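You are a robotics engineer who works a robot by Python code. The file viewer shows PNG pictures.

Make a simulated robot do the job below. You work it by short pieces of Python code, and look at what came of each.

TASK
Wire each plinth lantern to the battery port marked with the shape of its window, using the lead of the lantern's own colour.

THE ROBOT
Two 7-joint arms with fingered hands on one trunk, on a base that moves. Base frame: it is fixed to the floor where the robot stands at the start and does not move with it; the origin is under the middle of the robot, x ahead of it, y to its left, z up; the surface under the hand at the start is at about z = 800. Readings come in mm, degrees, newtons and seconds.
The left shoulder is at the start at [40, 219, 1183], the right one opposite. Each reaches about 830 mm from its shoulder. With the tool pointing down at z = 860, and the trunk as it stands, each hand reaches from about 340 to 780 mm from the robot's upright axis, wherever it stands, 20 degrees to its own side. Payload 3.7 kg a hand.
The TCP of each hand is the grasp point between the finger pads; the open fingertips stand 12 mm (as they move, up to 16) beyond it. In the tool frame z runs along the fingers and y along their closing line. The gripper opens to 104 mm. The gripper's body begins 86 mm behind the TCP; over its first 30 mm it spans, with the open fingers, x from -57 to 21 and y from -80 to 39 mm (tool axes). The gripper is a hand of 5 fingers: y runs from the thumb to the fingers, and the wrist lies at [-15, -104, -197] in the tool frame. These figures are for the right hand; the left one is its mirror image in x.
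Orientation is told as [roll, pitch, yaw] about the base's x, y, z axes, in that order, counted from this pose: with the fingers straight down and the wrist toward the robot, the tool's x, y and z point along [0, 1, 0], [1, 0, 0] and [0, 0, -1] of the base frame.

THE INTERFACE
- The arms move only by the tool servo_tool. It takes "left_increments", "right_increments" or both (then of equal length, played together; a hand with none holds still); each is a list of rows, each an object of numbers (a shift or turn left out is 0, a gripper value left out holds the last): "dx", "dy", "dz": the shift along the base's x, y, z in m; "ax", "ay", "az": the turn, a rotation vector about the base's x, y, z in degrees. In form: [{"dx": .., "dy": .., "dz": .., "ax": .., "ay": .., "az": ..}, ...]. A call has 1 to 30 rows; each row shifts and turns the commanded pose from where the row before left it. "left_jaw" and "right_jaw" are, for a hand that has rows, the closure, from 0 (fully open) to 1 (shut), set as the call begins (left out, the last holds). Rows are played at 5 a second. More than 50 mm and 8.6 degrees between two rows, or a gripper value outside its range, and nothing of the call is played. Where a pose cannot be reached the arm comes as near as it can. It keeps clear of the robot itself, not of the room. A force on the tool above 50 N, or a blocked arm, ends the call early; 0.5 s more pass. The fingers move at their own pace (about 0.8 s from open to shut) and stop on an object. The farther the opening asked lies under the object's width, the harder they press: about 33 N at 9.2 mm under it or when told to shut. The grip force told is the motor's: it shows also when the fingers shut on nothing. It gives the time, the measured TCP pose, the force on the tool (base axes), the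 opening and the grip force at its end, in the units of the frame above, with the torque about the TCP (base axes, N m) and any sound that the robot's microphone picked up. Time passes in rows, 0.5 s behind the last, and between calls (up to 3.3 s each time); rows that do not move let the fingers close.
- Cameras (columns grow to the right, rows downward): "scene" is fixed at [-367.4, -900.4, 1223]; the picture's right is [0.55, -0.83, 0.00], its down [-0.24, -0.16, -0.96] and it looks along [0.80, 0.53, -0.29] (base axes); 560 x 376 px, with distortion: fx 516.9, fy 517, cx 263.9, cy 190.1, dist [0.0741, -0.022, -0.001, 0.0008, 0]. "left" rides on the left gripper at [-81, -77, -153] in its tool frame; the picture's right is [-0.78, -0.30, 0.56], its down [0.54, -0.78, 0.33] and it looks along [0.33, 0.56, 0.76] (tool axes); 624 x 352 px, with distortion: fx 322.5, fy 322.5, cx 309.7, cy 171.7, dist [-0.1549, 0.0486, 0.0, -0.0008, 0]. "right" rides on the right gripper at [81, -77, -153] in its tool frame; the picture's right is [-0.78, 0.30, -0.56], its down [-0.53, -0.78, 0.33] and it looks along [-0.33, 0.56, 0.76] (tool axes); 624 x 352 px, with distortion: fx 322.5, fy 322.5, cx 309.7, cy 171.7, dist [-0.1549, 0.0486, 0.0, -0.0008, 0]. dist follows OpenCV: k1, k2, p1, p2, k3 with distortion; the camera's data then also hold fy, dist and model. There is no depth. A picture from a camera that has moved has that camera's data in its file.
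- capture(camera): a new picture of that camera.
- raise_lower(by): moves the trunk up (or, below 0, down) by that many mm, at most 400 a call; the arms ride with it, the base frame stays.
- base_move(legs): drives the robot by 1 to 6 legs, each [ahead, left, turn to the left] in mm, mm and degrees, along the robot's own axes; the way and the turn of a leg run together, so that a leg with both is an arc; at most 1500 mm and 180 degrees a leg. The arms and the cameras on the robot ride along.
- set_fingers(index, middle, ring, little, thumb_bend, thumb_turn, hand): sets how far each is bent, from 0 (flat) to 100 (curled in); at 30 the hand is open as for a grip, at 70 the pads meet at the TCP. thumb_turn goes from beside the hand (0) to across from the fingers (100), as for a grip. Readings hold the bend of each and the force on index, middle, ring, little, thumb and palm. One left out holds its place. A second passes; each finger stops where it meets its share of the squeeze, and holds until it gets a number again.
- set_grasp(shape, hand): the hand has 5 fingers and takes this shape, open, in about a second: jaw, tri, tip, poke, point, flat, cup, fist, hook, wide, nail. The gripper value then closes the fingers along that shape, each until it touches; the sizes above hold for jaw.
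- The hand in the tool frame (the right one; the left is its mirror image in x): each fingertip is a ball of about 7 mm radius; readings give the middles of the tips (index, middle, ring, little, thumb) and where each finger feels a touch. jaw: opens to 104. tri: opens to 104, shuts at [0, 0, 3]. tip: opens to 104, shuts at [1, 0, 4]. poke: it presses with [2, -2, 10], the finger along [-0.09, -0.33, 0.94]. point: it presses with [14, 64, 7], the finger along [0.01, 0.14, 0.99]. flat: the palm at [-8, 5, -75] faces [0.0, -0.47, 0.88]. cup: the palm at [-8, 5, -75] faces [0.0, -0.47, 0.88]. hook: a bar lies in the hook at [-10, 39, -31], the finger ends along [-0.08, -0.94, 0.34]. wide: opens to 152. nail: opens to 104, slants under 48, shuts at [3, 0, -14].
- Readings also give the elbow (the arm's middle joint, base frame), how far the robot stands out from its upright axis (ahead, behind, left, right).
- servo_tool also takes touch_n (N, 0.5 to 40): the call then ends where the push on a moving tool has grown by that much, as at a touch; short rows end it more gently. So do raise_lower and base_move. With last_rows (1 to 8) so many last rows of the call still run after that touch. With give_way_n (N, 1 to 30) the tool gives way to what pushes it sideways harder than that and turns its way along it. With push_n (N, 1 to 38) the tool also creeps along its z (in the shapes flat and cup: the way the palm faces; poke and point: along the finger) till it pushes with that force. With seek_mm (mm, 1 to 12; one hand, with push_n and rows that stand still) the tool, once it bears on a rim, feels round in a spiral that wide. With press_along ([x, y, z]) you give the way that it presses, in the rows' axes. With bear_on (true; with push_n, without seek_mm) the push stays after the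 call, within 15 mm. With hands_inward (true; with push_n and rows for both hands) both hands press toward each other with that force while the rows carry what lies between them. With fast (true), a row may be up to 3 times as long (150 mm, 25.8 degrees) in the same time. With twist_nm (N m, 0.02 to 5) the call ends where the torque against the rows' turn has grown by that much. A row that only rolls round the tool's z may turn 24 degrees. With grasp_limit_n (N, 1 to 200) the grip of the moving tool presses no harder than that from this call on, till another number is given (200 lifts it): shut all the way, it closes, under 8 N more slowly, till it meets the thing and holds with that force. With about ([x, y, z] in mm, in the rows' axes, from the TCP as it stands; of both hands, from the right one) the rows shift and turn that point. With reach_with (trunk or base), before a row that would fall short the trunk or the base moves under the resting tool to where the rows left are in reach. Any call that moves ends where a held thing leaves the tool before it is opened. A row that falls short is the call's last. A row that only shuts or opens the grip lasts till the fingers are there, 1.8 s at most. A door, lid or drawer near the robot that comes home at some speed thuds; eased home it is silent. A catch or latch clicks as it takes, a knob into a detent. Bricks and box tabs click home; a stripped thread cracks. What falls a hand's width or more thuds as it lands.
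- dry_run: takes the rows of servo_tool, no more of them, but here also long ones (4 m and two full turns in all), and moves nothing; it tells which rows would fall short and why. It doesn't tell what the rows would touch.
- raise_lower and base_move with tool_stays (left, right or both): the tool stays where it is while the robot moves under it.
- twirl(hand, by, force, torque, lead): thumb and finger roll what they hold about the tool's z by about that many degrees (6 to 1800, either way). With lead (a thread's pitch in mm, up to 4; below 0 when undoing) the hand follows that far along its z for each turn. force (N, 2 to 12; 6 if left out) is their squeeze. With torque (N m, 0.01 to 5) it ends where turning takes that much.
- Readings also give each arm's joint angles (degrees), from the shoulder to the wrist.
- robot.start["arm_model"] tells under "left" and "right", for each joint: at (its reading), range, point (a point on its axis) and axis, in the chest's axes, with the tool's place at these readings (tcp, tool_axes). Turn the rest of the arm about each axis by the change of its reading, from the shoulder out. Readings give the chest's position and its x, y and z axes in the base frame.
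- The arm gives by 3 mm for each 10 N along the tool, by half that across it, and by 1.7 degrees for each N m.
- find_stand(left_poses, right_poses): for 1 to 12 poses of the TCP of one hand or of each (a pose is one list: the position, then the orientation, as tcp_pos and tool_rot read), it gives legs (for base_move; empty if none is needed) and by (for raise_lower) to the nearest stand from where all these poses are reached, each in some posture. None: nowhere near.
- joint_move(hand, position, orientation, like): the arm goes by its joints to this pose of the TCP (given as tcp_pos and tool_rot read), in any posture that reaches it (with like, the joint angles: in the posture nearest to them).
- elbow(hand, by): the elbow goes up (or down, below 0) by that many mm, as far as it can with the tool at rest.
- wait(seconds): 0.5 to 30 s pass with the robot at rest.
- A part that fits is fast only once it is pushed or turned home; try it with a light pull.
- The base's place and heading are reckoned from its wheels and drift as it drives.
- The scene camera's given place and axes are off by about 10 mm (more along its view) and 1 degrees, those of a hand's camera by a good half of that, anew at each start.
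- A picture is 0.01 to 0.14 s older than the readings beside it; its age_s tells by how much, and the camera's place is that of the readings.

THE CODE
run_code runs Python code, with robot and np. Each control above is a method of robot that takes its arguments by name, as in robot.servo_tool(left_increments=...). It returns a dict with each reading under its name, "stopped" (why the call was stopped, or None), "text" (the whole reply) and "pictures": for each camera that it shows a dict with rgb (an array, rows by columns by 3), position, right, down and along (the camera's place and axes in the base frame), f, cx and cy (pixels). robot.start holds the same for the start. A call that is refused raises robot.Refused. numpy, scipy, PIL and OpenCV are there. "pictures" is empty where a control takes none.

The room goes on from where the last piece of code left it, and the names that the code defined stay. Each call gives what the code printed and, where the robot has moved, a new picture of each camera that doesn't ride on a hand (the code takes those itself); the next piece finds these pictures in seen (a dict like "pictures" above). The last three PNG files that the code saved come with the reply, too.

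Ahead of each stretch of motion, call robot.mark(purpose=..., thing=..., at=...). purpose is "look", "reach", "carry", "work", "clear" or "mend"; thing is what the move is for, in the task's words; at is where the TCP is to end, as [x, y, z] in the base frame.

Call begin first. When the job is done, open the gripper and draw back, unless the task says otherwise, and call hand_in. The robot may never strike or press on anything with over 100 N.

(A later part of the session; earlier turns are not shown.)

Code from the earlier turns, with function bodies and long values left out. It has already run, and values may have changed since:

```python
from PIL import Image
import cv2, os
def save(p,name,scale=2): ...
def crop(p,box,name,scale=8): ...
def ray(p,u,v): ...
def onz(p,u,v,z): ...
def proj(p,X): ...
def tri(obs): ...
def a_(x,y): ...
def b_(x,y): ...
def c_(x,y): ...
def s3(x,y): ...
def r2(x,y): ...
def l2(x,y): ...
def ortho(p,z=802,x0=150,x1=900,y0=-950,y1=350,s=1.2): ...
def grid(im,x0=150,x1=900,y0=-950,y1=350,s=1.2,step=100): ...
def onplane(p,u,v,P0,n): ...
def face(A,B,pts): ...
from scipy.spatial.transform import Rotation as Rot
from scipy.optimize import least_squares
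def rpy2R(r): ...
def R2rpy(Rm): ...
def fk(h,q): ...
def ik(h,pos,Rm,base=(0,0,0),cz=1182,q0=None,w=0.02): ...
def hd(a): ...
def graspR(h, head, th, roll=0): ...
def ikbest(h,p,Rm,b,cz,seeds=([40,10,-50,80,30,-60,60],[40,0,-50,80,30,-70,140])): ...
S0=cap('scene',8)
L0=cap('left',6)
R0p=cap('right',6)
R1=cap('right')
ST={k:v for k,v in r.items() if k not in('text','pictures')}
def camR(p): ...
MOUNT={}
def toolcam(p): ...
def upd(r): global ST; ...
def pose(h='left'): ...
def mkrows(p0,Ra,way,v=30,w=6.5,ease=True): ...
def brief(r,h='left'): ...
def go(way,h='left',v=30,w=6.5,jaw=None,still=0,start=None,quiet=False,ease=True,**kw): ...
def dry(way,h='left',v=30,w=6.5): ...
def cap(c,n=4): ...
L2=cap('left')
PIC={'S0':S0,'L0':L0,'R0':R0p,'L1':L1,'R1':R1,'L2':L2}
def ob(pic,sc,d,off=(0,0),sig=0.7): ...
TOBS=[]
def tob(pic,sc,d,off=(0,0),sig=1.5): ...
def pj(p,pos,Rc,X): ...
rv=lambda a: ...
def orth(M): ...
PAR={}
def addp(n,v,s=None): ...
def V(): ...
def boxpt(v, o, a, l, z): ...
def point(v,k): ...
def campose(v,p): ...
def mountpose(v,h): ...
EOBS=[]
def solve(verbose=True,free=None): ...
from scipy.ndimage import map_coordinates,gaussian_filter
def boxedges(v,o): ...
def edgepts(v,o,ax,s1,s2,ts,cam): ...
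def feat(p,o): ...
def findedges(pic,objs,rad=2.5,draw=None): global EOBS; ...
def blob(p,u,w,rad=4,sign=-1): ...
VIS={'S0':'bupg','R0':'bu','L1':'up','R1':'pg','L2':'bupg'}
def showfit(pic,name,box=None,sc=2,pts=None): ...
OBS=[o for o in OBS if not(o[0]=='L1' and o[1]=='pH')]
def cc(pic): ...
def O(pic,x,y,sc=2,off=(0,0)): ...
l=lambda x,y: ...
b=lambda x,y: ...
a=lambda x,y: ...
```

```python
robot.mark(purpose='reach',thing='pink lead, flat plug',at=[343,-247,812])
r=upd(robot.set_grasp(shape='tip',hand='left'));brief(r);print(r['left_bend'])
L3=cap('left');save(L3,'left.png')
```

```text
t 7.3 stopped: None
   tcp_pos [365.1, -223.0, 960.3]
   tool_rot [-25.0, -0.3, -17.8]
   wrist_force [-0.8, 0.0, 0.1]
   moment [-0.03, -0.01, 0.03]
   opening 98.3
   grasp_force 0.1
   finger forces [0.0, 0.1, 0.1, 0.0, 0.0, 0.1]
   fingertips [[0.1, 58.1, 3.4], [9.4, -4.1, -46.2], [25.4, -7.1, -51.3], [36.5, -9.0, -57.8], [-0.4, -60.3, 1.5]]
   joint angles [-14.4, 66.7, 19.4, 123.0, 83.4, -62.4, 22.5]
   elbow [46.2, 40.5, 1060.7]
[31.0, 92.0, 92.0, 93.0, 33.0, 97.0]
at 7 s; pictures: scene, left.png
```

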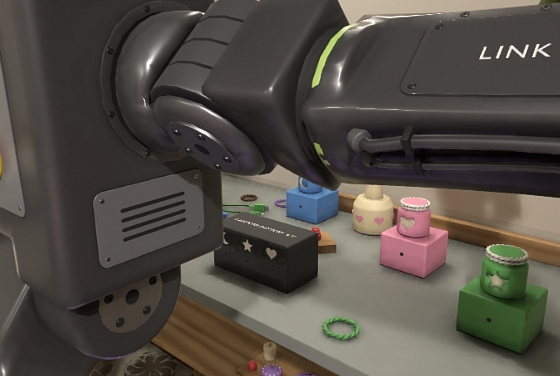

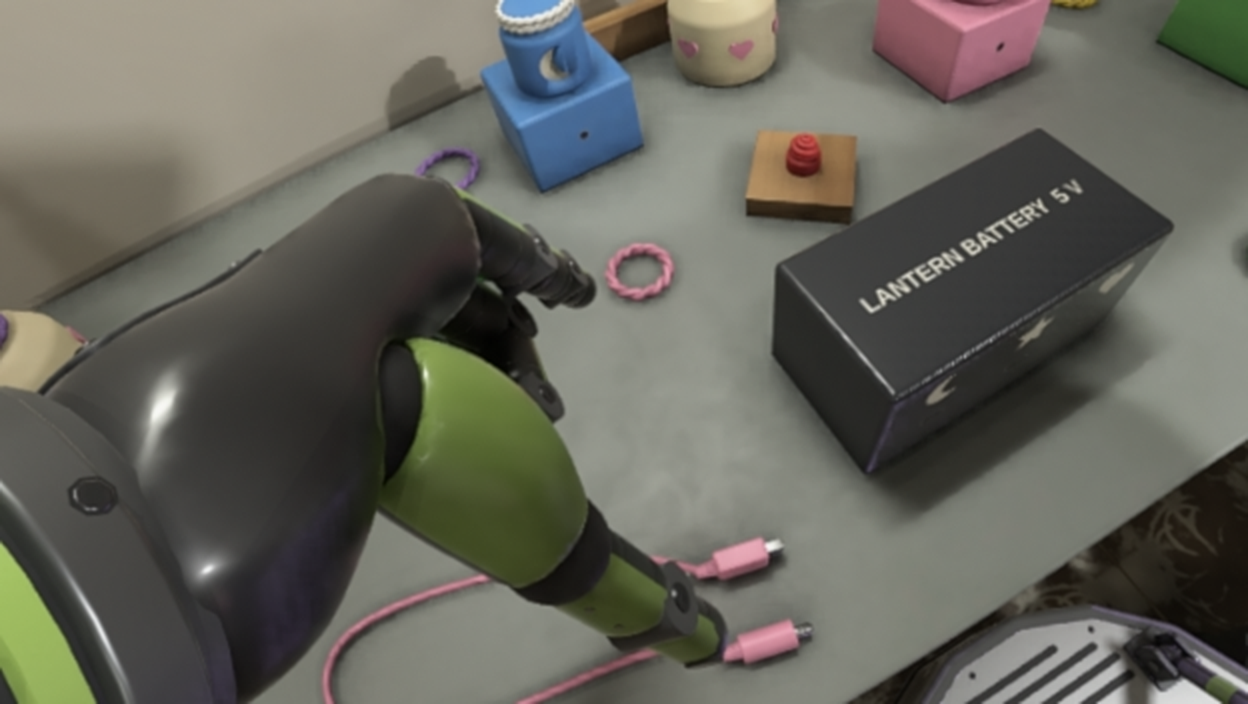

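```python
PIC['L3']=L3;L3['name']='L3';L3['stand']=1
tob('L3',2,{0:(575,288)})
pU=np.array([343.1,-247.6,808]);hU=-109.4
Rg=graspR('left',hU,25,0)
tg=pU-1.5*hd(hU)-3.5*Rg[:,2]
print(tg)
r=go([(tg+[0,0,40],Rg)],v=25,jaw=0.75)
L4=cap('left');save(L4,'left.png');crop(L4,(220,80,420,330),'a.png',5)
```

```text
[ 344.1 -244.8  811.2]
t 9.5 stopped: None
   tcp_pos [343.3, -244.6, 852.0]
   tool_rot [-25.1, 0.1, -19.6]
   wrist_force [0.3, 0.1, -0.9]
   moment [0.01, 0.02, -0.02]
   opening 26.1
   grasp_force 0.1
   finger forces [0.0, 0.1, 0.0, 0.0, 0.1, 0.0]
   fingertips [[-1.0, 20.9, 3.8], [9.1, -4.2, -48.0], [24.4, -7.4, -55.6], [35.6, -8.4, -62.4], [-0.2, -21.4, 3.6]]
   joint angles [-18.5, 57.5, 6.7, 120.4, 71.7, -52.7, 15.4]
   elbow [17.7, 21.2, 1019.4]
   left joints allow a turn about the tool's z of [190.0, -140.0]
   rows 6 err [-0.8  0.2  0.8] [-0.1  0.1 -0.2]
at 9 s; pictures: scene, left.png, a.png
```

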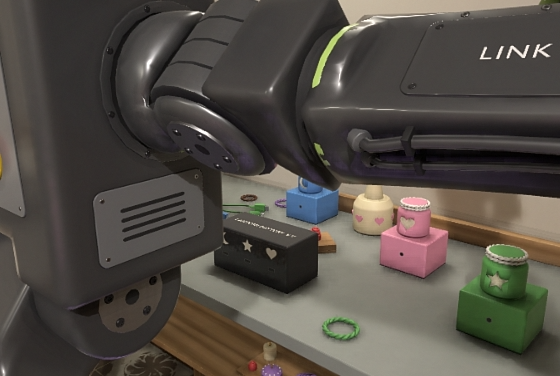

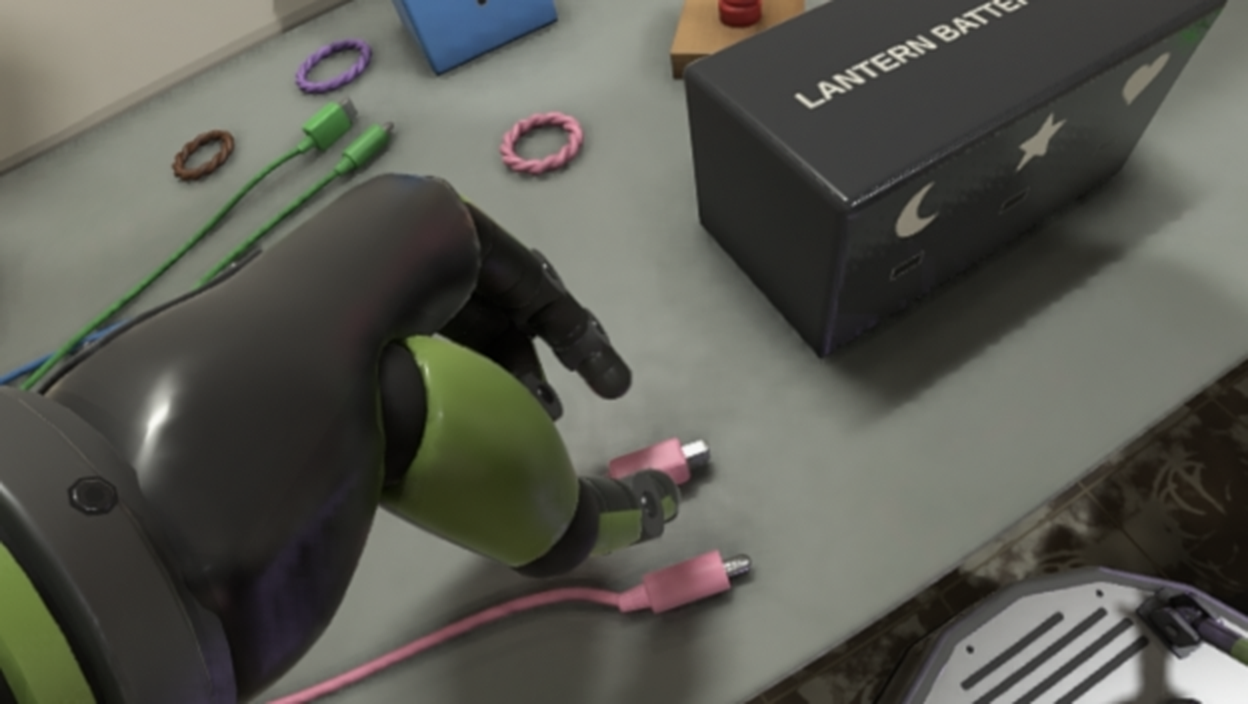

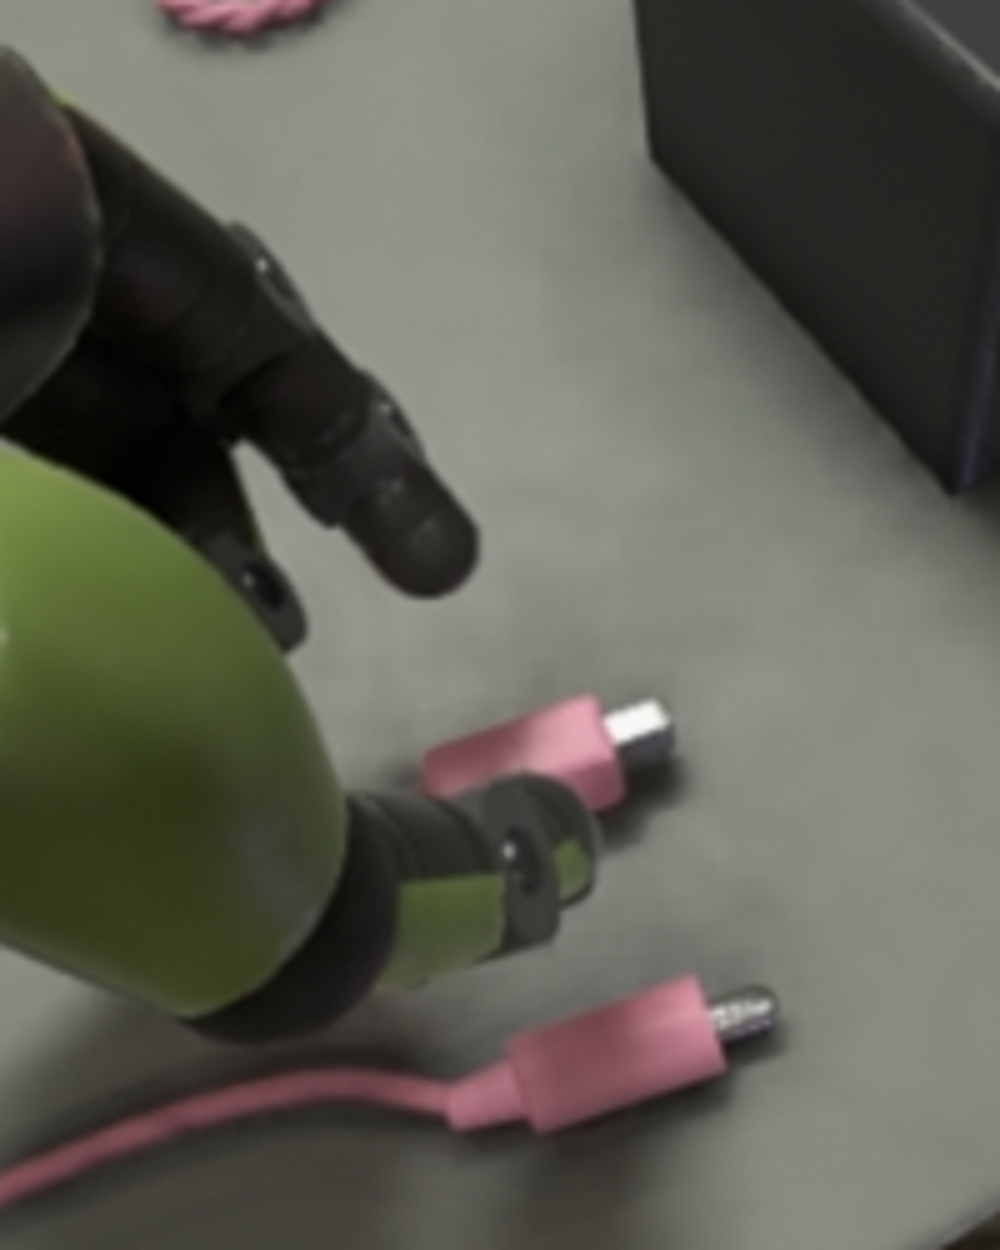

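```python
def addpic(name,p,objs,stand=1,rads=(4,2,1.5),verbose=False):
    PIC[name]=p;p['name']=name;p['stand']=stand
    for rd in rads:
        findedges(name,objs,rd)
        if 'n_'+name not in PAR and p['cam']!='scene': addp('n_'+name,[0]*6,[.7,.7,.7,.15,.15,.15])
        solve(False,free=['n_'+name])
    print(name,np.array2string(PAR['n_'+name][0],precision=2),sum(len(e[2]) for e in EOBS if e[0]==name))
OBS=[o for o in OBS if not(o[1][0] in 'bupg' and o[1][1] in 'FB')]
addpic('L3',L3,'bupg');addpic('L4',L4,'bu')
tob('L4',5,{0:(425,547)},(220,80),0.7)
ob('L4',2,{'pring':(541,143),'purple':(333,66),'brown':(203,155),'moonP':(907,267),'starP':(1014,202)},sig=.5)
solve(2)
def tcam(h='left'):
    t,Rm=mountpose(V(),h);q=dict(L0);q['position']=t;q['right'],q['down'],q['along']=Rm.T;return q
tc=tcam()
for n,(x,y),xs in [('PIP',(272,275),(-12,-14,-16)),('DIP',(392,417),(-8,-10,-12)),('tip',(425,547),(-1,)),('PIPout',(238,225),(-12,-14)),('thumbDIP',(520,860),(-8,-10)),('midDIP',(262,583),(2,))]:
    print(n,[onplane(tc,220+x/5-.5,80+y/5-.5,[xx,0,0],np.array([1.,0,0])) for xx in xs])
for n,(x,y),xs in [('PIP open',(540,243),(-12,-14,-16)),('DIP open',(572,266),(-8,-10,-12))]:
    print(n,[onplane(tc,x/2-.5,y/2-.5,[xx,0,0],np.array([1.,0,0])) for xx in xs])
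l4=lambda x,y:O('L4',x,y,5,(220,80))
for n,o in {'usb top back far':[l4(423,757),l(268,272),b(345,1035),a(510,453)],'top front far':[l4(594,694),l(503,192),b(418,1118),a(553,482)],'top front near':[l4(618,758),l(538,283),b(385,1152),a(522,490)]}.items(): print(n,*tri(o))
```

```text
L3 [ 0.68 -0.26  1.05  0.07  0.11  0.07] 170
L4 [-1.18  1.07  0.88  0.09  0.14  0.39] 60
c_scene [-1.96  0.7   3.01 -0.45  0.79  1.03] +- [3.08 1.56 1.57 0.04 0.15 0.07]
c_left [-0.56  8.91 -1.95 -0.14  0.08 -0.37] +- [0.55 0.52 1.77 0.1  0.12 0.14]
c_right [ 0.49 -0.17 -2.08  0.02  0.24 -0.08] +- [1.06 0.99 2.41 0.21 0.18 0.16]
drift0 [ 4.97  1.29 -0.31] +- [1.66 2.03 0.18]
zt [797.32] +- [1.64]
b [ 325.45 -415.76   -8.32] +- [1.24 0.7  0.17]
bdim [179.93  89.92  85.03] +- [0.25 0.2  0.22]
u [ 636.88 -352.68   -9.15] +- [1.45 0.75 0.21]
p [ 495.15 -637.22  -10.01] +- [1.67 0.76 0.2 ]
g [ 341.71 -809.81  -10.87] +- [1.86 1.05 0.22]
ldim [89.8  90.28 65.03] +- [0.16 0.19 0.2 ]
hh [34.98 34.55 54.9  64.2 ] +- [0.23 0.18 0.22 0.83]
brown [ 711.29 -153.82] +- [1.71 1.1 ]
purple [ 723.15 -260.16] +- [1.79 1.09]
teal [589.39 150.11] +- [2.31 1.66]
orange [490.4   89.92] +- [4.35 4.75]
pring [ 528.26 -317.4 ] +- [1.39 0.75]
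gring [ 260.43 -627.03] +- [1.67 1.31]
yellow [ 524.9  -797.22] +- [2.62 1.57]
kA [ 564.79 -456.35  814.88] +- [1.77 1.04 2.24]
kB [ 512.08 -501.57  814.05] +- [1.68 1.03 2.2 ]
n_L0 [ 0.02 -0.15  0.07 -0.07 -0.02 -0.05] +- [0.68 0.68 0.68 0.13 0.13 0.14]
n_R0 [ 0.02  0.16  0.29  0.05 -0.1   0.06] +- [0.67 0.68 0.66 0.13 0.12 0.13]
n_L1 [ 0.13 -0.22 -0.13 -0.08 -0.05 -0.12] +- [0.61 0.66 0.52 0.11 0.1  0.09]
n_R1 [ 0.25 -0.21 -0.   -0.08  0.04 -0.04] +- [0.67 0.66 0.65 0.13 0.12 0.13]
n_L2 [-0.38  0.09 -0.97  0.08  0.04 -0.12] +- [0.46 0.46 0.45 0.09 0.08 0.08]
rr [3.92 3.89] +- [0.48 0.3 ]
n_L3 [ 0.63 -0.46  0.4   0.02  0.02 -0.03] +- [0.46 0.46 0.46 0.09 0.08 0.08]
n_L4 [-0.66  0.79  0.37  0.08  0.07  0.24] +- [0.46 0.48 0.49 0.11 0.09 0.08]
tips [[-2.1, -0.5], [-0.1, -0.2], [-0.5, -0.3], [-0.2, 1.5], [0.8, 1.2], [1.5, 3.7], [-0.5, 0.5], [-0.0, -0.0], [-0.3, 0.5], [0.6, 0.9], [-0.2, -1.9]]
cost 103.30485465246822 1156
PIP [array([-12. ,  36.4, -33.4]), array([-14. ,  32.7, -37.1]), array([-16. ,  28.9, -40.7])]
DIP [array([-8. , 30.3, -7.9]), array([-10. ,  27. , -12.2]), array([-12. ,  23.6, -16.4])]
tip [array([-1. , 19.2,  3.1])]
PIPout [array([-12. ,  41.9, -37.4]), array([-14. ,  38. , -40.9])]
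thumbDIP [array([ -8. , -30. , -14.4]), array([-10. , -31.6, -18.4])]
midDIP [array([  2. ,   4.3, -30.3])]
PIP open [array([-12. ,  47.3, -33.5]), array([-14. ,  43.2, -37.2]), array([-16. ,  39.1, -40.8])]
DIP open [array([ -8. ,  55.1, -10.2]), array([-10. ,  51. , -14.4]), array([-12. ,  46.9, -18.5])]
usb top back far [ 353.1 -238.2  815.1] [1.1, 0.5, 0.2, 0.7]
top front far [ 344.8 -261.5  814.4] [0.6, 0.5, 0.4, 0.5]
top front near [ 335.4 -258.4  814.7] [0.9, 1.1, 0.9, 0.5]
at 9 s; pictures: none, as the robot has not moved
```

```python
print(ST['left_bend'])
r=upd(robot.set_fingers(index=50,thumb_bend=77,hand='left'));brief(r);print(r['left_bend'],r['left_shape'])
L5=cap('left');crop(L5,(220,80,420,330),'a.png',5)
```

```text
[60.0, 93.0, 95.0, 96.0, 61.0, 100.0]
t 10.3 stopped: None
   tcp_pos [343.4, -244.8, 852.5]
   tool_rot [-25.1, 0.1, -19.6]
   wrist_force [0.8, -0.6, -0.1]
   moment [0.0, 0.03, -0.02]
   opening 13.7
   grasp_force 0.0
   finger forces [0.0, 0.0, 0.0, 0.1, 0.0, 0.0]
   fingertips [[-6.7, 33.0, 4.0], [9.1, -4.2, -48.0], [24.4, -7.4, -55.6], [35.6, -8.4, -62.4], [-4.0, 4.9, -1.7]]
   joint angles [-18.5, 57.5, 6.7, 120.4, 71.7, -52.7, 15.4]
   elbow [17.4, 19.6, 1017.2]
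   left_mean force [-0.16, 0.14, 0.18]
   right_mean force [0.22, -0.14, 0.13]
[50.0, 93.0, 95.0, 96.0, 77.0, 100.0] fingers
at 10 s; pictures: scene, a.png
```

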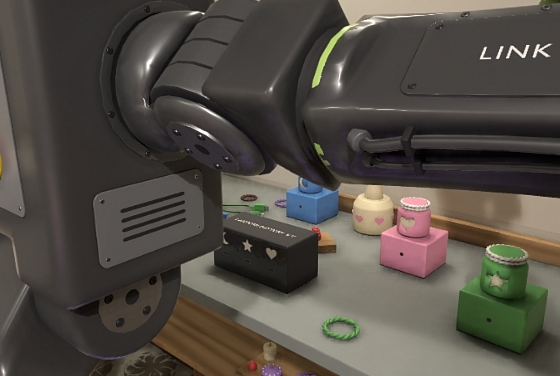

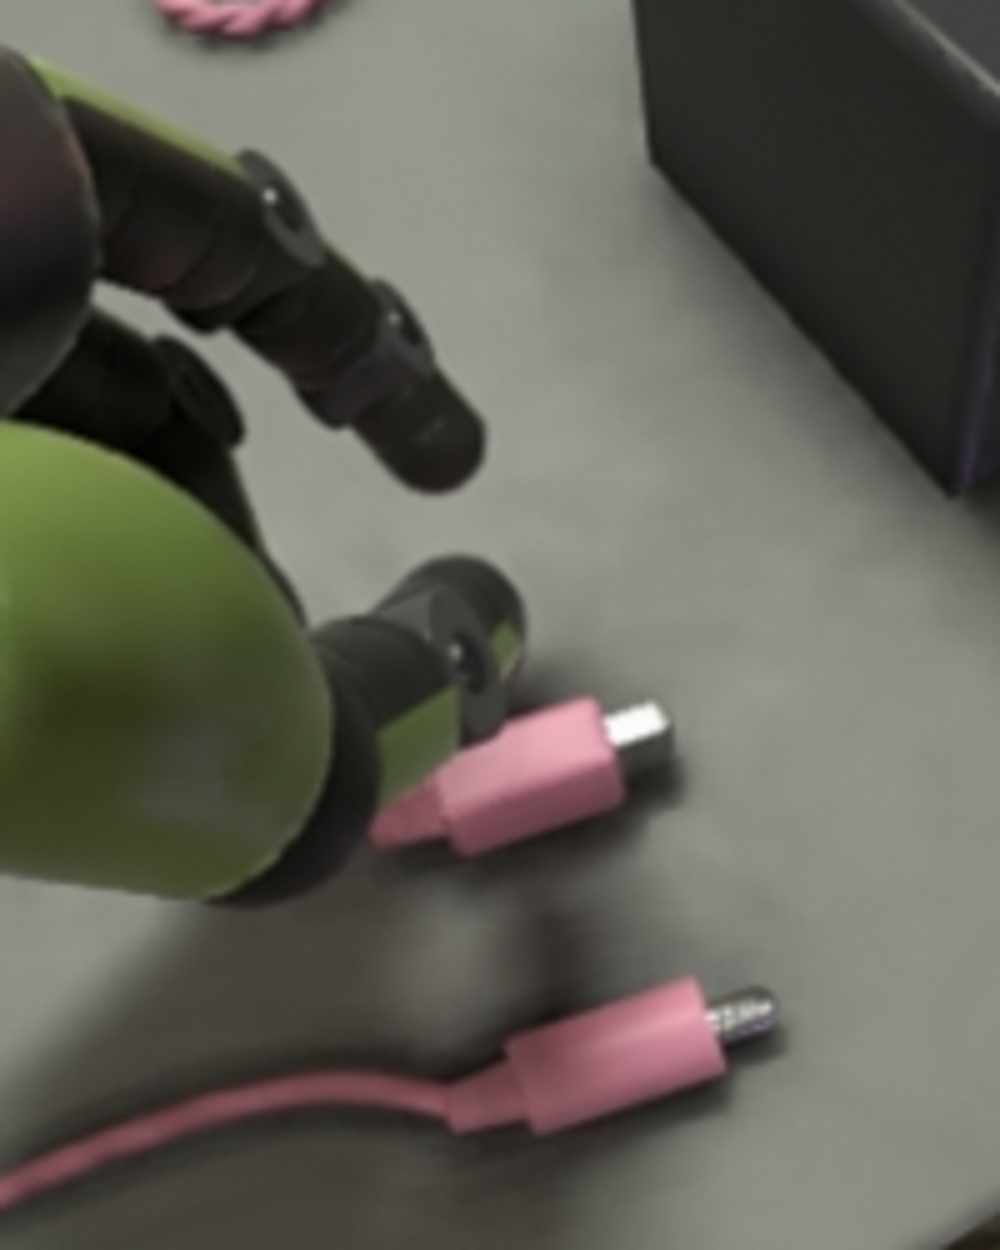

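```python
addpic('L5',L5,'bu')
def bp(x,y,xx,sc=5,off=(220,80)): return onplane(tcam(),off[0]+x/sc-.5,off[1]+y/sc-.5,[xx,0,0],np.array([1.,0,0]))
print('thumb screw',[bp(462,660,xx) for xx in(-11,-13,-15)],'thumb tip',bp(465,615,-4),'PIP',[bp(283,207,xx) for xx in(-16,-18)],'DIP',[bp(400,320,xx) for xx in(-14,-16)],'tip',bp(430,440,-6.7))
print('thumb outer',bp(505,720,-11),bp(455,750,-11),bp(380,810,-12))
def pinchframe(ti,tt,th):
    ti=np.array(ti,float);tt=np.array(tt,float);n=(ti-tt)/np.linalg.norm(ti-tt)
    p=np.array([-np.cos(np.radians(th)),0,np.sin(np.radians(th))]);p-=n*(p@n);p/=np.linalg.norm(p)
    return (ti+tt)/2,np.stack([p,n,np.cross(p,n)],1)  # columns: plug axis, thumb->index, up at the pick
def worldframe(head,roll):
    p=hd(head);F=np.stack([p,hd(head+90),[0,0,1]],1);return rv(-roll*p)@F
def toolpose(pt,head,roll,c,G):
    Rt=worldframe(head,roll)@G.T;return np.array(pt)-Rt@c,Rt
c,G=pinchframe([-6.7,28.5,4],[-4,4.9,-1.7],25)
for nme,X in {'tDIP':bp(462,660,-13)+[9,0,0],'iPIP':[-9,38,-36],'mid DIP':[10,4,-30],'little':[45,10,-48],'cam':[-81,-77,-153]}.items(): print(nme,G.T@(np.array(X)-c))
def rows_multi(way,v=45,w=8):
    return dry(way,v=v,w=w)
v=V();hp=point(v,'heartP');print(hp)
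w1=toolpose([344,-247,808],hU,0,c,G);w2=toolpose([344,-247,870],hU,0,c,G);w3=toolpose([295,-330,880],-50,45,c,G);w4=toolpose(hp-50*hd(-8.3)+[0,0,15],-8.3,90,c,G);w5=toolpose(hp-13*hd(-8.3),-8.3,90,c,G)
print(R2rpy(w1[1]),R2rpy(w5[1]))
_=dry([w1,w2,w3,w4,w5],v=45,w=8)
```

```text
L5 [-0.85  0.82  0.38  0.07  0.05  0.23] 59
thumb screw [array([-11. ,  -9.2, -18. ]), array([-13. , -11.5, -22.1]), array([-15. , -13.8, -26.2])] thumb tip [-4.   6.6  1.1] PIP [array([-16. ,  44.1, -33.4]), array([-18. ,  39.8, -37.3])] DIP [array([-14. ,  41.4,  -9. ]), array([-16. ,  37.3, -13.6])] tip [-6.7 32.6  3.2]
thumb outer [-11.  -15.2 -13.1] [-11.  -21.6 -25.9] [-12. -32. -44.]
tDIP [ -4.6 -32.8  15.4]
iPIP [-15.1  12.3  38.3]
mid DIP [-23.3 -21.2  19.3]
little [-63.  -23.5  21.8]
cam [  27.4 -118.1  153.5]
[ 317.5 -470.1  832.3]
[-25.   -9.7  -7.9] [ 25.3  75.  131.1]
22 every row is in reach
left fingertips at the last pose, as now bent (base frame): [[303.0, -467.0, 816.0], [282.0, -431.0, 865.0], [265.0, -427.0, 872.0], [253.0, -425.0, 876.0], [304.0, -468.0, 845.0]]
at 10 s; pictures: scene
```

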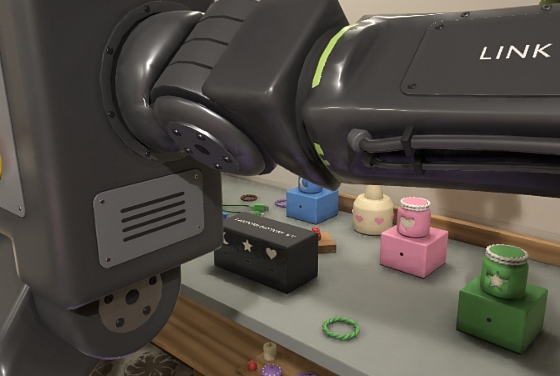

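```python
UD=dict(L=24.,T=10.,W=18.,mL=8.,mT=4.5,mW=12.,rr=.8)
def pink(p,col):
    a=p['rgb'].astype(float);R_,G_,B_=a[...,0],a[...,1],a[...,2]
    return {'p':(R_-G_)/(R_+G_+20),'u':(B_-R_)/(B_+R_+20),'g':(G_-(R_+B_)/2)/(G_+(R_+B_)/2+20)}[col]
def usb_edges(cl,D=None):
    D=D or UD;out=[]
    for nm,c0,hs,r in [('body',np.zeros(3),np.array([D['L'],D['T'],D['W']])/2,D['rr']),('metal',np.array([D['L']/2+D['mL']/2-.5,0,0]),np.array([D['mL']-1,D['mT'],D['mW']])/2,.2)]:
        for ax in range(3):
            i,j=[k for k in range(3) if k!=ax]
            for s1 in(-1,1):
                for s2 in(-1,1):
                    v1=s1*(cl[i]-c0[i])>hs[i];v2=s2*(cl[j]-c0[j])>hs[j]
                    if not(v1 or v2):continue
                    if nm=='metal' and ax!=0:continue
                    A=np.zeros(3);A[i]=s1*(hs[i]-.3*r);A[j]=s2*(hs[j]-.3*r);e=np.eye(3)[ax]*hs[ax]
                    out.append((nm,c0+A-e,c0+A+e,not(v1 and v2),c0))
    return out
BD=dict(L=24.,R=7.,mL=9.,mR=2.75)
def bar_edges(cl,D=None):
    D=D or BD;out=[];d=np.hypot(cl[1],cl[2]);a0=np.arctan2(cl[2],cl[1]);rad=lambda r,a:np.array([0,r*np.cos(a),r*np.sin(a)]);ex=np.array([1.,0,0])
    for nm,x0,x1,r in[('body',-D['L']/2,D['L']/2,D['R']),('metal',D['L']/2+1,D['L']/2+D['mL']-2,D['mR'])]:
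        da=np.arccos(min(r/d,1))
        for s in(-1,1): out.append((nm,ex*x0+rad(r,a0+s*da),ex*x1+rad(r,a0+s*da),True,ex*(x0+x1)/2))
    for sx in(-1,1):
        vis=sx*cl[0]>D['L']/2
        for k in np.arange(-180,180,30):
            near=abs(k+15)<85
            if not near and not vis:continue
            out.append(('body',ex*sx*D['L']/2+rad(D['R'],a0+np.radians(k)),ex*sx*D['L']/2+rad(D['R'],a0+np.radians(k+30)),near!=vis,np.zeros(3)))
    return out
def fitplug(cams,t0,F0,col,kind='usb',prior=None,rads=(3,2,1.5,1.2),name='a.png',sc=16,thr=.07,sig0=(4,4,4,8,8,8),metal=True,extra=None,show=True):
    # cams: pictures with poses in the frame of the fit
    E=usb_edges if kind=='usb' else bar_edges
    x=np.zeros(6);PK=[pink(p,col) for p in cams]
    def un(x): return t0+F0@x[:3],F0@rv(x[3:])
    for rad in rads:
        t,F=un(x);obs=[]
        for p,pk in zip(cams,PK):
            cp=(p['position'],camR(p));img=p['rgb'].astype(float)
            for nm,A,B,sil,c0 in E(F.T@(cp[0]-t)):
                if nm=='metal' and not metal: continue
                ab=pj(p,*cp,np.array([A,B])@F.T+t);ln=np.linalg.norm(ab[1]-ab[0])
                if ln<2:continue
                n=max(1,int(ln/2));ts=(np.arange(n)+.5)/n*.8+.1;Xs=A+ts[:,None]*(B-A);uv=pj(p,*cp,Xs@F.T+t)
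                tg=(ab[1]-ab[0])/ln;nn=np.array([tg[1],-tg[0]])
                if nn@(ab.mean(0)-pj(p,*cp,F@c0+t)[0])<0:nn=-nn
                for X,u in zip(Xs,uv):
                    d=np.arange(-rad-2.5,rad+2.51,.1);co=(u+d[:,None]*nn).T[::-1]
                    k=map_coordinates(pk,co,order=1,mode='nearest');pr=np.stack([map_coordinates(img[...,ch],co,order=1,mode='nearest') for ch in range(3)])
                    g=np.linalg.norm(np.gradient(gaussian_filter(pr,(0,5)),.1,axis=1),axis=0)
                    if nm=='body':
                        ins=np.interp(d-1.8,d,k)>thr;outs=np.interp(d+1.8,d,k)>thr
                        okk=ins&(~outs if sil else outs)
                        if sil:
                            ch=pr[0]-pr[1] if col=='p' else pr[2]-pr[0] if col=='u' else pr[1]-(pr[0]+pr[2])/2
                            g=np.clip(-np.gradient(gaussian_filter(ch,5),.1),0,None)*1.5+g*.3
                    else: okk=np.interp(d-1,d,k)<thr
                    g2=np.where((abs(d)<=rad)&okk,g,0);m=np.argmax(g2)
                    if g2[m]<7 or g[m]<g[m-1] or g[m]<g[m+1]:continue
                    obs.append((p,cp,X,u+d[m]*nn,nn,(.4 if sil else .6) if nm=='body' else .7))
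        def f(x):
            t,F=un(x);res=np.array([(pj(p,*cp,F@X+t)[0]-u)@nn/s for p,cp,X,u,nn,s in obs]);res=np.sign(res)*np.sqrt(3*np.log1p(res**2/3))
            ex=[] if extra is None else np.concatenate([(pj(cams[i],cams[i]['position'],camR(cams[i]),F@np.array(X,float)+t)[0]-[u,w])/s for i,X,u,w,s in extra])
            return np.r_[res,ex,x/np.array(sig0),[] if prior is None else prior(t,F)]
        s=least_squares(f,x,max_nfev=25);x=s.x
    t,F=un(x);sd=np.sqrt(np.diag(np.linalg.pinv(s.jac.T@s.jac)));print('fit',x,'sd',np.array2string(sd,precision=2),'n',len(obs),'cost',round(s.cost,1))
    if show: drawplug(cams,t,F,kind,name,sc,obs)
    return t,F
def drawplug(cams,t,F,kind='usb',name='a.png',sc=16,obs=(),hw=(36,30),marks=None):
    E=usb_edges if kind=='usb' else bar_edges;ims=[];D=UD if kind=='usb' else BD
    for p in cams:
        cp=(p['position'],camR(p));u0=pj(p,*cp,t)[0].round().astype(int);k=1 if np.linalg.norm(cp[0]-t)/p['f']<1.1 else 2
        box=(u0[0]-hw[0]//k,u0[1]-hw[1]//k,u0[0]+hw[0]//k,u0[1]+hw[1]//k);s_=sc*k//(1 if len(cams)==1 else 1)
        if len(cams)>1:s_=10*k
        im=Image.fromarray(p['rgb']).crop(box);a=np.array(im.resize((im.width*s_,im.height*s_),Image.BICUBIC));a=(255*(a/255.)**.75).astype(np.uint8)
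        T=lambda u:(int(round((u[0]+.5-box[0])*s_-.5)),int(round((u[1]+.5-box[1])*s_-.5)))
        for nm,A,B,sil,c0 in E(F.T@(cp[0]-t)):
            ab=pj(p,*cp,np.array([A,B])@F.T+t);cv2.line(a,T(ab[0]),T(ab[1]),(0,255,255),1,cv2.LINE_AA)
        for X in([D['L']/2+D['mL'],0,0],[-D['L']/2-10,0,0]): cv2.circle(a,T(pj(p,*cp,F@np.array(X)+t)[0]),3,(255,0,0),-1)
        for o in obs:
            if o[0] is p: cv2.circle(a,T(o[3]),2,(255,255,0),-1)
        if marks is not None:
            for u in pj(p,*cp,np.array(marks)): cv2.circle(a,T(u),3,(0,255,0),-1)
        ims.append(a)
    while len(ims)>1 and len(ims)%2: ims.append(ims[-1]*0)
    Image.fromarray(ims[0] if len(ims)==1 else np.vstack([np.hstack(ims[i:i+2]) for i in range(0,len(ims),2)])).save(name)
def hpr(F): return np.degrees([np.arctan2(F[1,0],F[0,0]),np.arcsin(F[2,0]),np.arctan2(-F[2,1],F[2,2])])
t,F=fitplug([cc('L5'),cc('L2'),cc('R0'),cc('S0')],np.array([344,-248.5,806.3]),worldframe(hU,0),'p');print(t,hpr(F))
tb,Fb=fitplug([cc('L5'),cc('L2'),cc('R0'),cc('S0')],np.array([306,-234,804.3]),worldframe(-112,0),'p','bar',name='b.png');print(tb,hpr(Fb))
```

```text
fit [ 0.2  0.4 -1.6 -1.2  2.4 -0. ] sd [0.12 0.12 0.37 0.43 0.94 0.5 ] n 142 cost 60.9
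[ 344.3 -248.8  804.7] [-109.5   -2.4    1.2]
fit [-0.2  1.3 -5.6  0.3  8.3  1.3] sd [0.13 0.11 0.69 1.25 1.88 0.61] n 78 cost 13.6
[ 307.2 -234.3  798.7] [-110.6   -8.3   -0.4]
at 10 s; pictures: a.png, b.png
```

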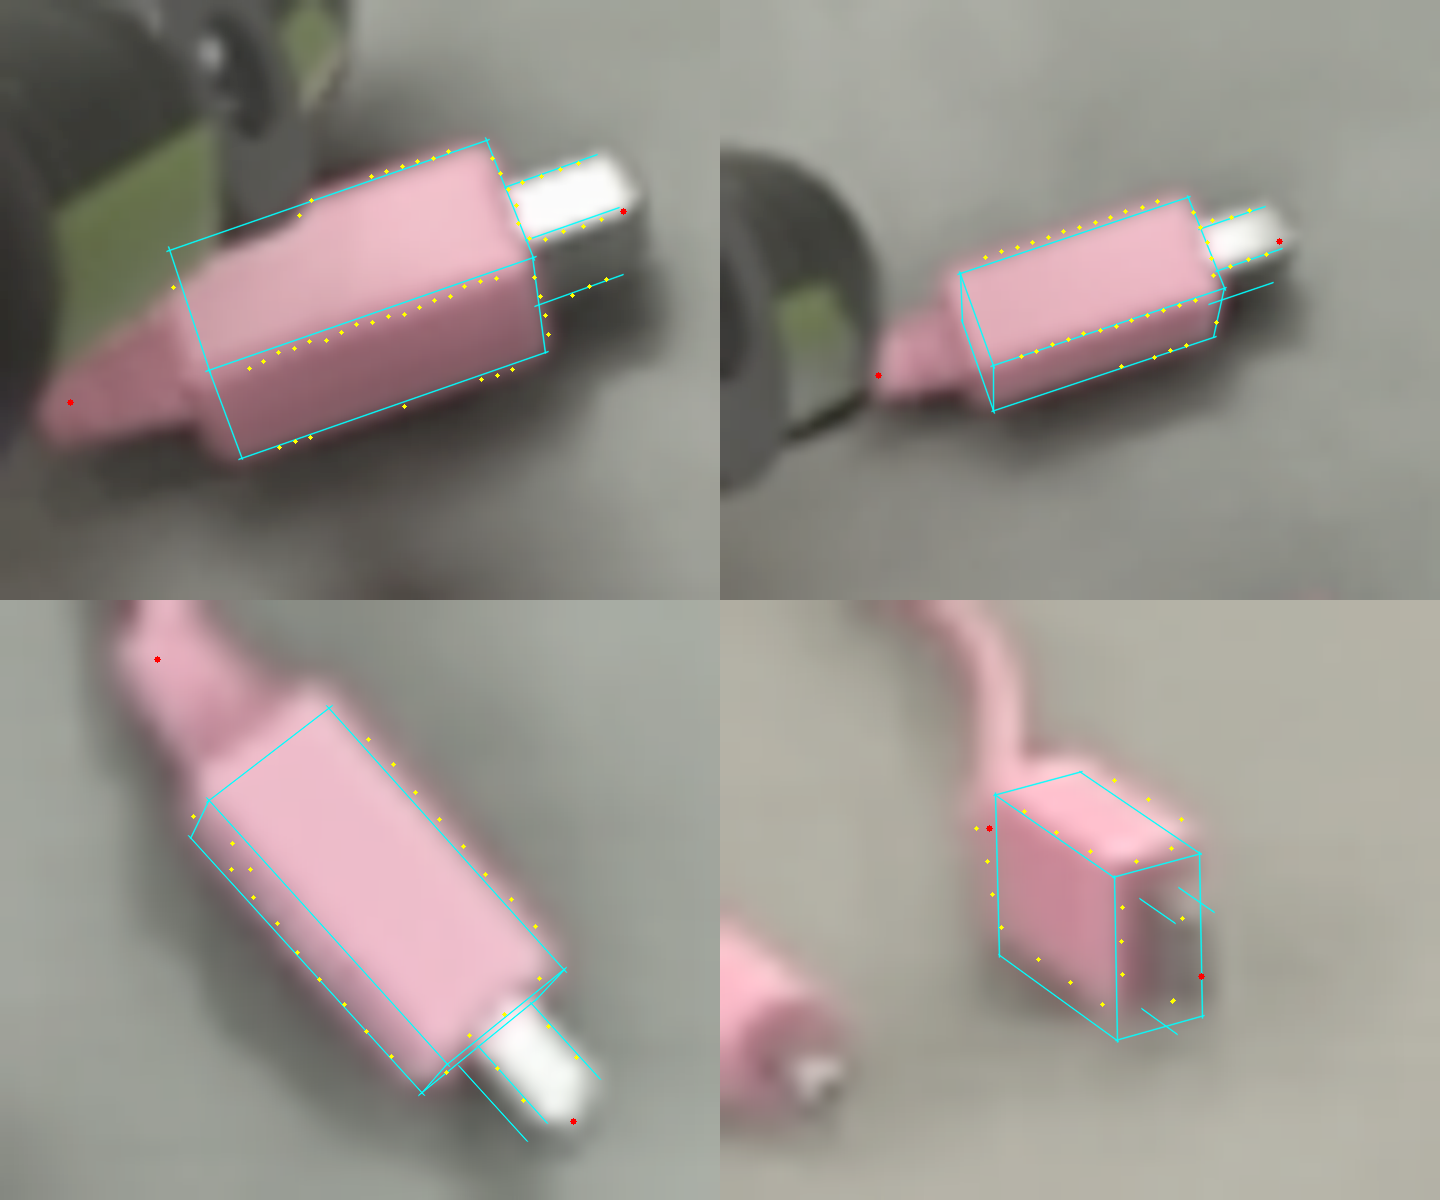

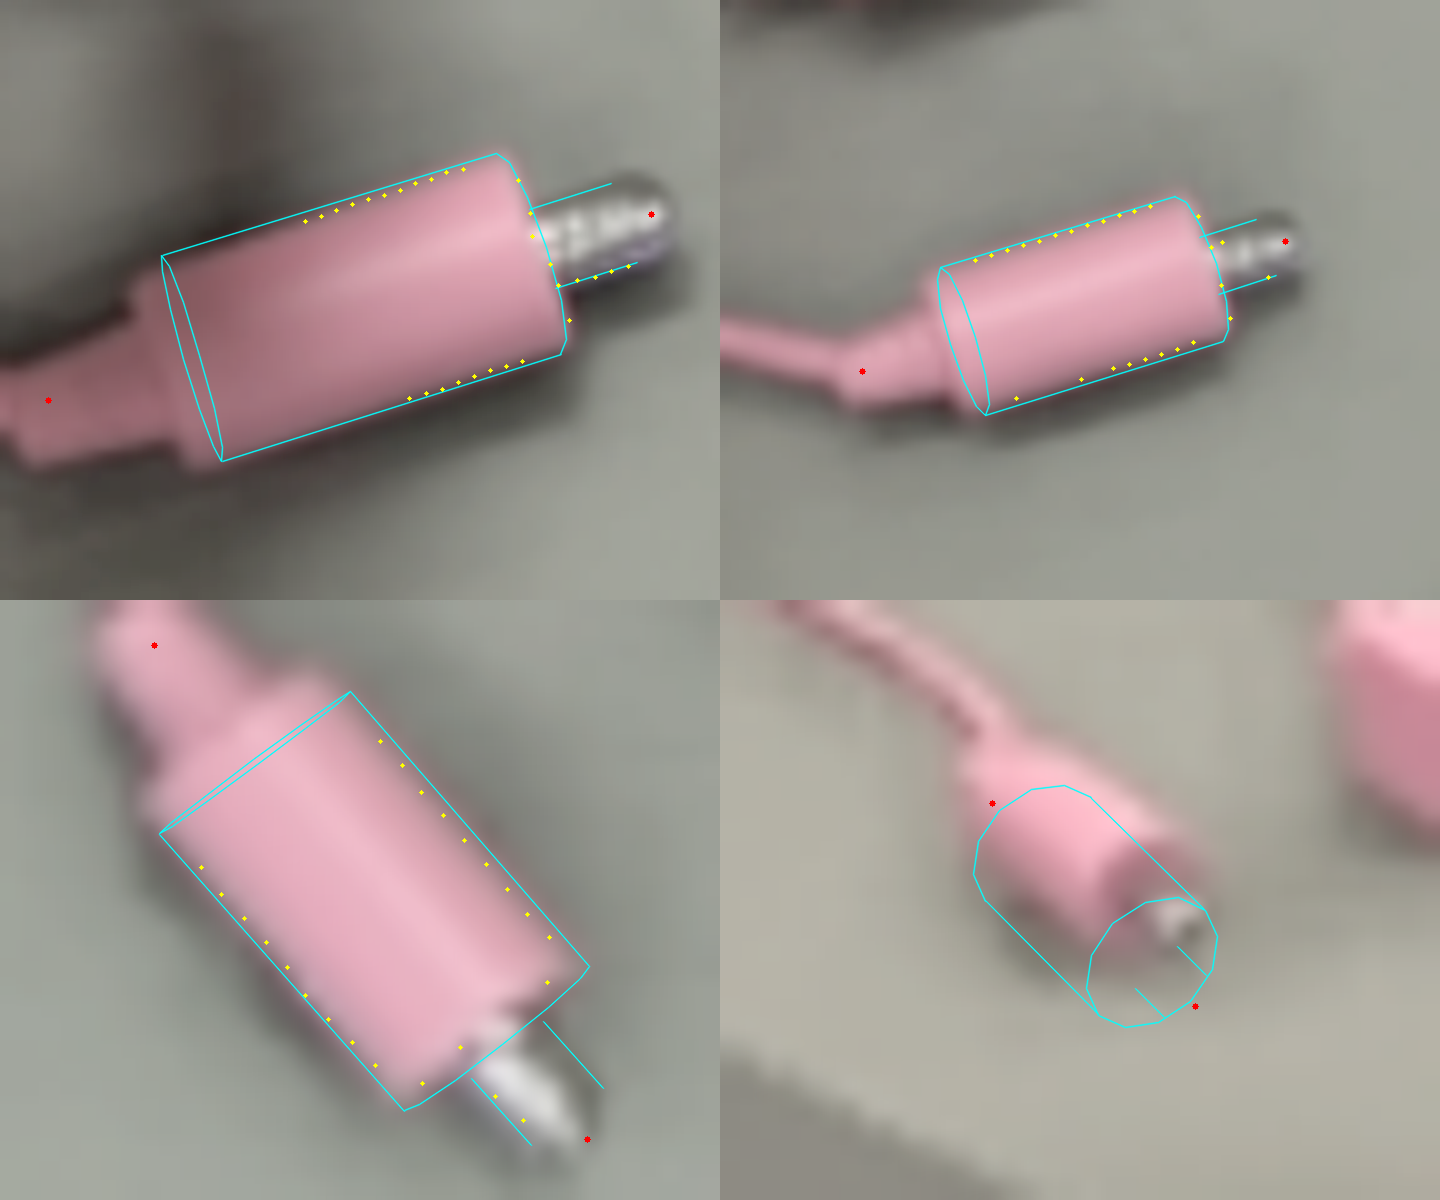

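```python
UD.update(L=25.,mL=9.);BD.update(L=25.5,R=6.6,mL=9.5)
def rest(h): 
    zt=V()['zt'][0];return lambda t,F:[(t[2]-zt-h)/.4,F[2,0]/.01,F[2,1]/.02]
t,F=fitplug([cc('L5'),cc('L2'),cc('R0'),cc('S0')],np.array([344.3,-248.5,806.3]),worldframe(hU,0),'p',prior=rest(9));print(t,hpr(F))
t5,F5=fitplug([cc('L5')],t,F,'p',prior=rest(9),show=False);print(t5,hpr(F5))
tb,Fb=fitplug([cc('L5'),cc('L2'),cc('R0'),cc('S0')],np.array([306,-234,804.]),worldframe(-111,0),'p','bar',name='b.png',prior=rest(6.6));print(tb,hpr(Fb))
def truepose(pic):
    p=PIC[pic];pos,Rc=campose(V(),p);t,Rm=mountpose(V(),p['cam']);Rt=Rc@Rm.T;return pos-Rt@t,Rt
tp=truepose('L5');print(tp[0],R2rpy(tp[1]),pose()[0],R2rpy(pose()[1]))
for k in PIC:
    if PIC[k]['cam']=='left': print(k,truepose(k)[0]-PIC[k]['st']['left_tcp_pos'],R2rpy(truepose(k)[1])-PIC[k]['st']['left_tool_rot'])
```

```text
fit [-0.1 -0.1 -0.8 -0.9  0.5 -1.2] sd [0.09 0.09 0.25 0.39 0.48 0.4 ] n 159 cost 67.9
[ 344.3 -248.4  805.5] [-110.6   -0.4    1. ]
fit [-0.  -0.9  0.9  0.9 -0.3  1.1] sd [0.1  0.17 0.39 0.43 0.51 0.46] n 64 cost 19.9
[ 343.5 -248.1  806.4] [-109.6   -0.1    0. ]
fit [-0.7  0.6 -0.7  0.   0.4 -2.2] sd [0.11 0.07 0.33 1.13 0.55 0.45] n 95 cost 56.3
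[ 306.8 -233.6  803.3] [-113.2   -0.4    0. ]
[ 342.5 -242.9  851.6] [-25.    0.3 -19.5] [ 343.4 -244.8  852.5] [-25.1   0.1 -19.6]
L0 [ 7.6 -0.5 -1.4] [ 0.   0.1 -0.3]
L1 [ 1.6  0.9 -1.7] [-0.  -0.1 -0.2]
L2 [ 0.4  2.  -0.4] [-0.1 -0.  -0.1]
L3 [ 0.3  1.  -0.6] [-0.1 -0.  -0. ]
L4 [-0.8  1.9 -0.8] [0.1 0.3 0.1]
L5 [-0.9  1.9 -0.9] [0.1 0.2 0.1]
at 10 s; pictures: a.png, b.png
```

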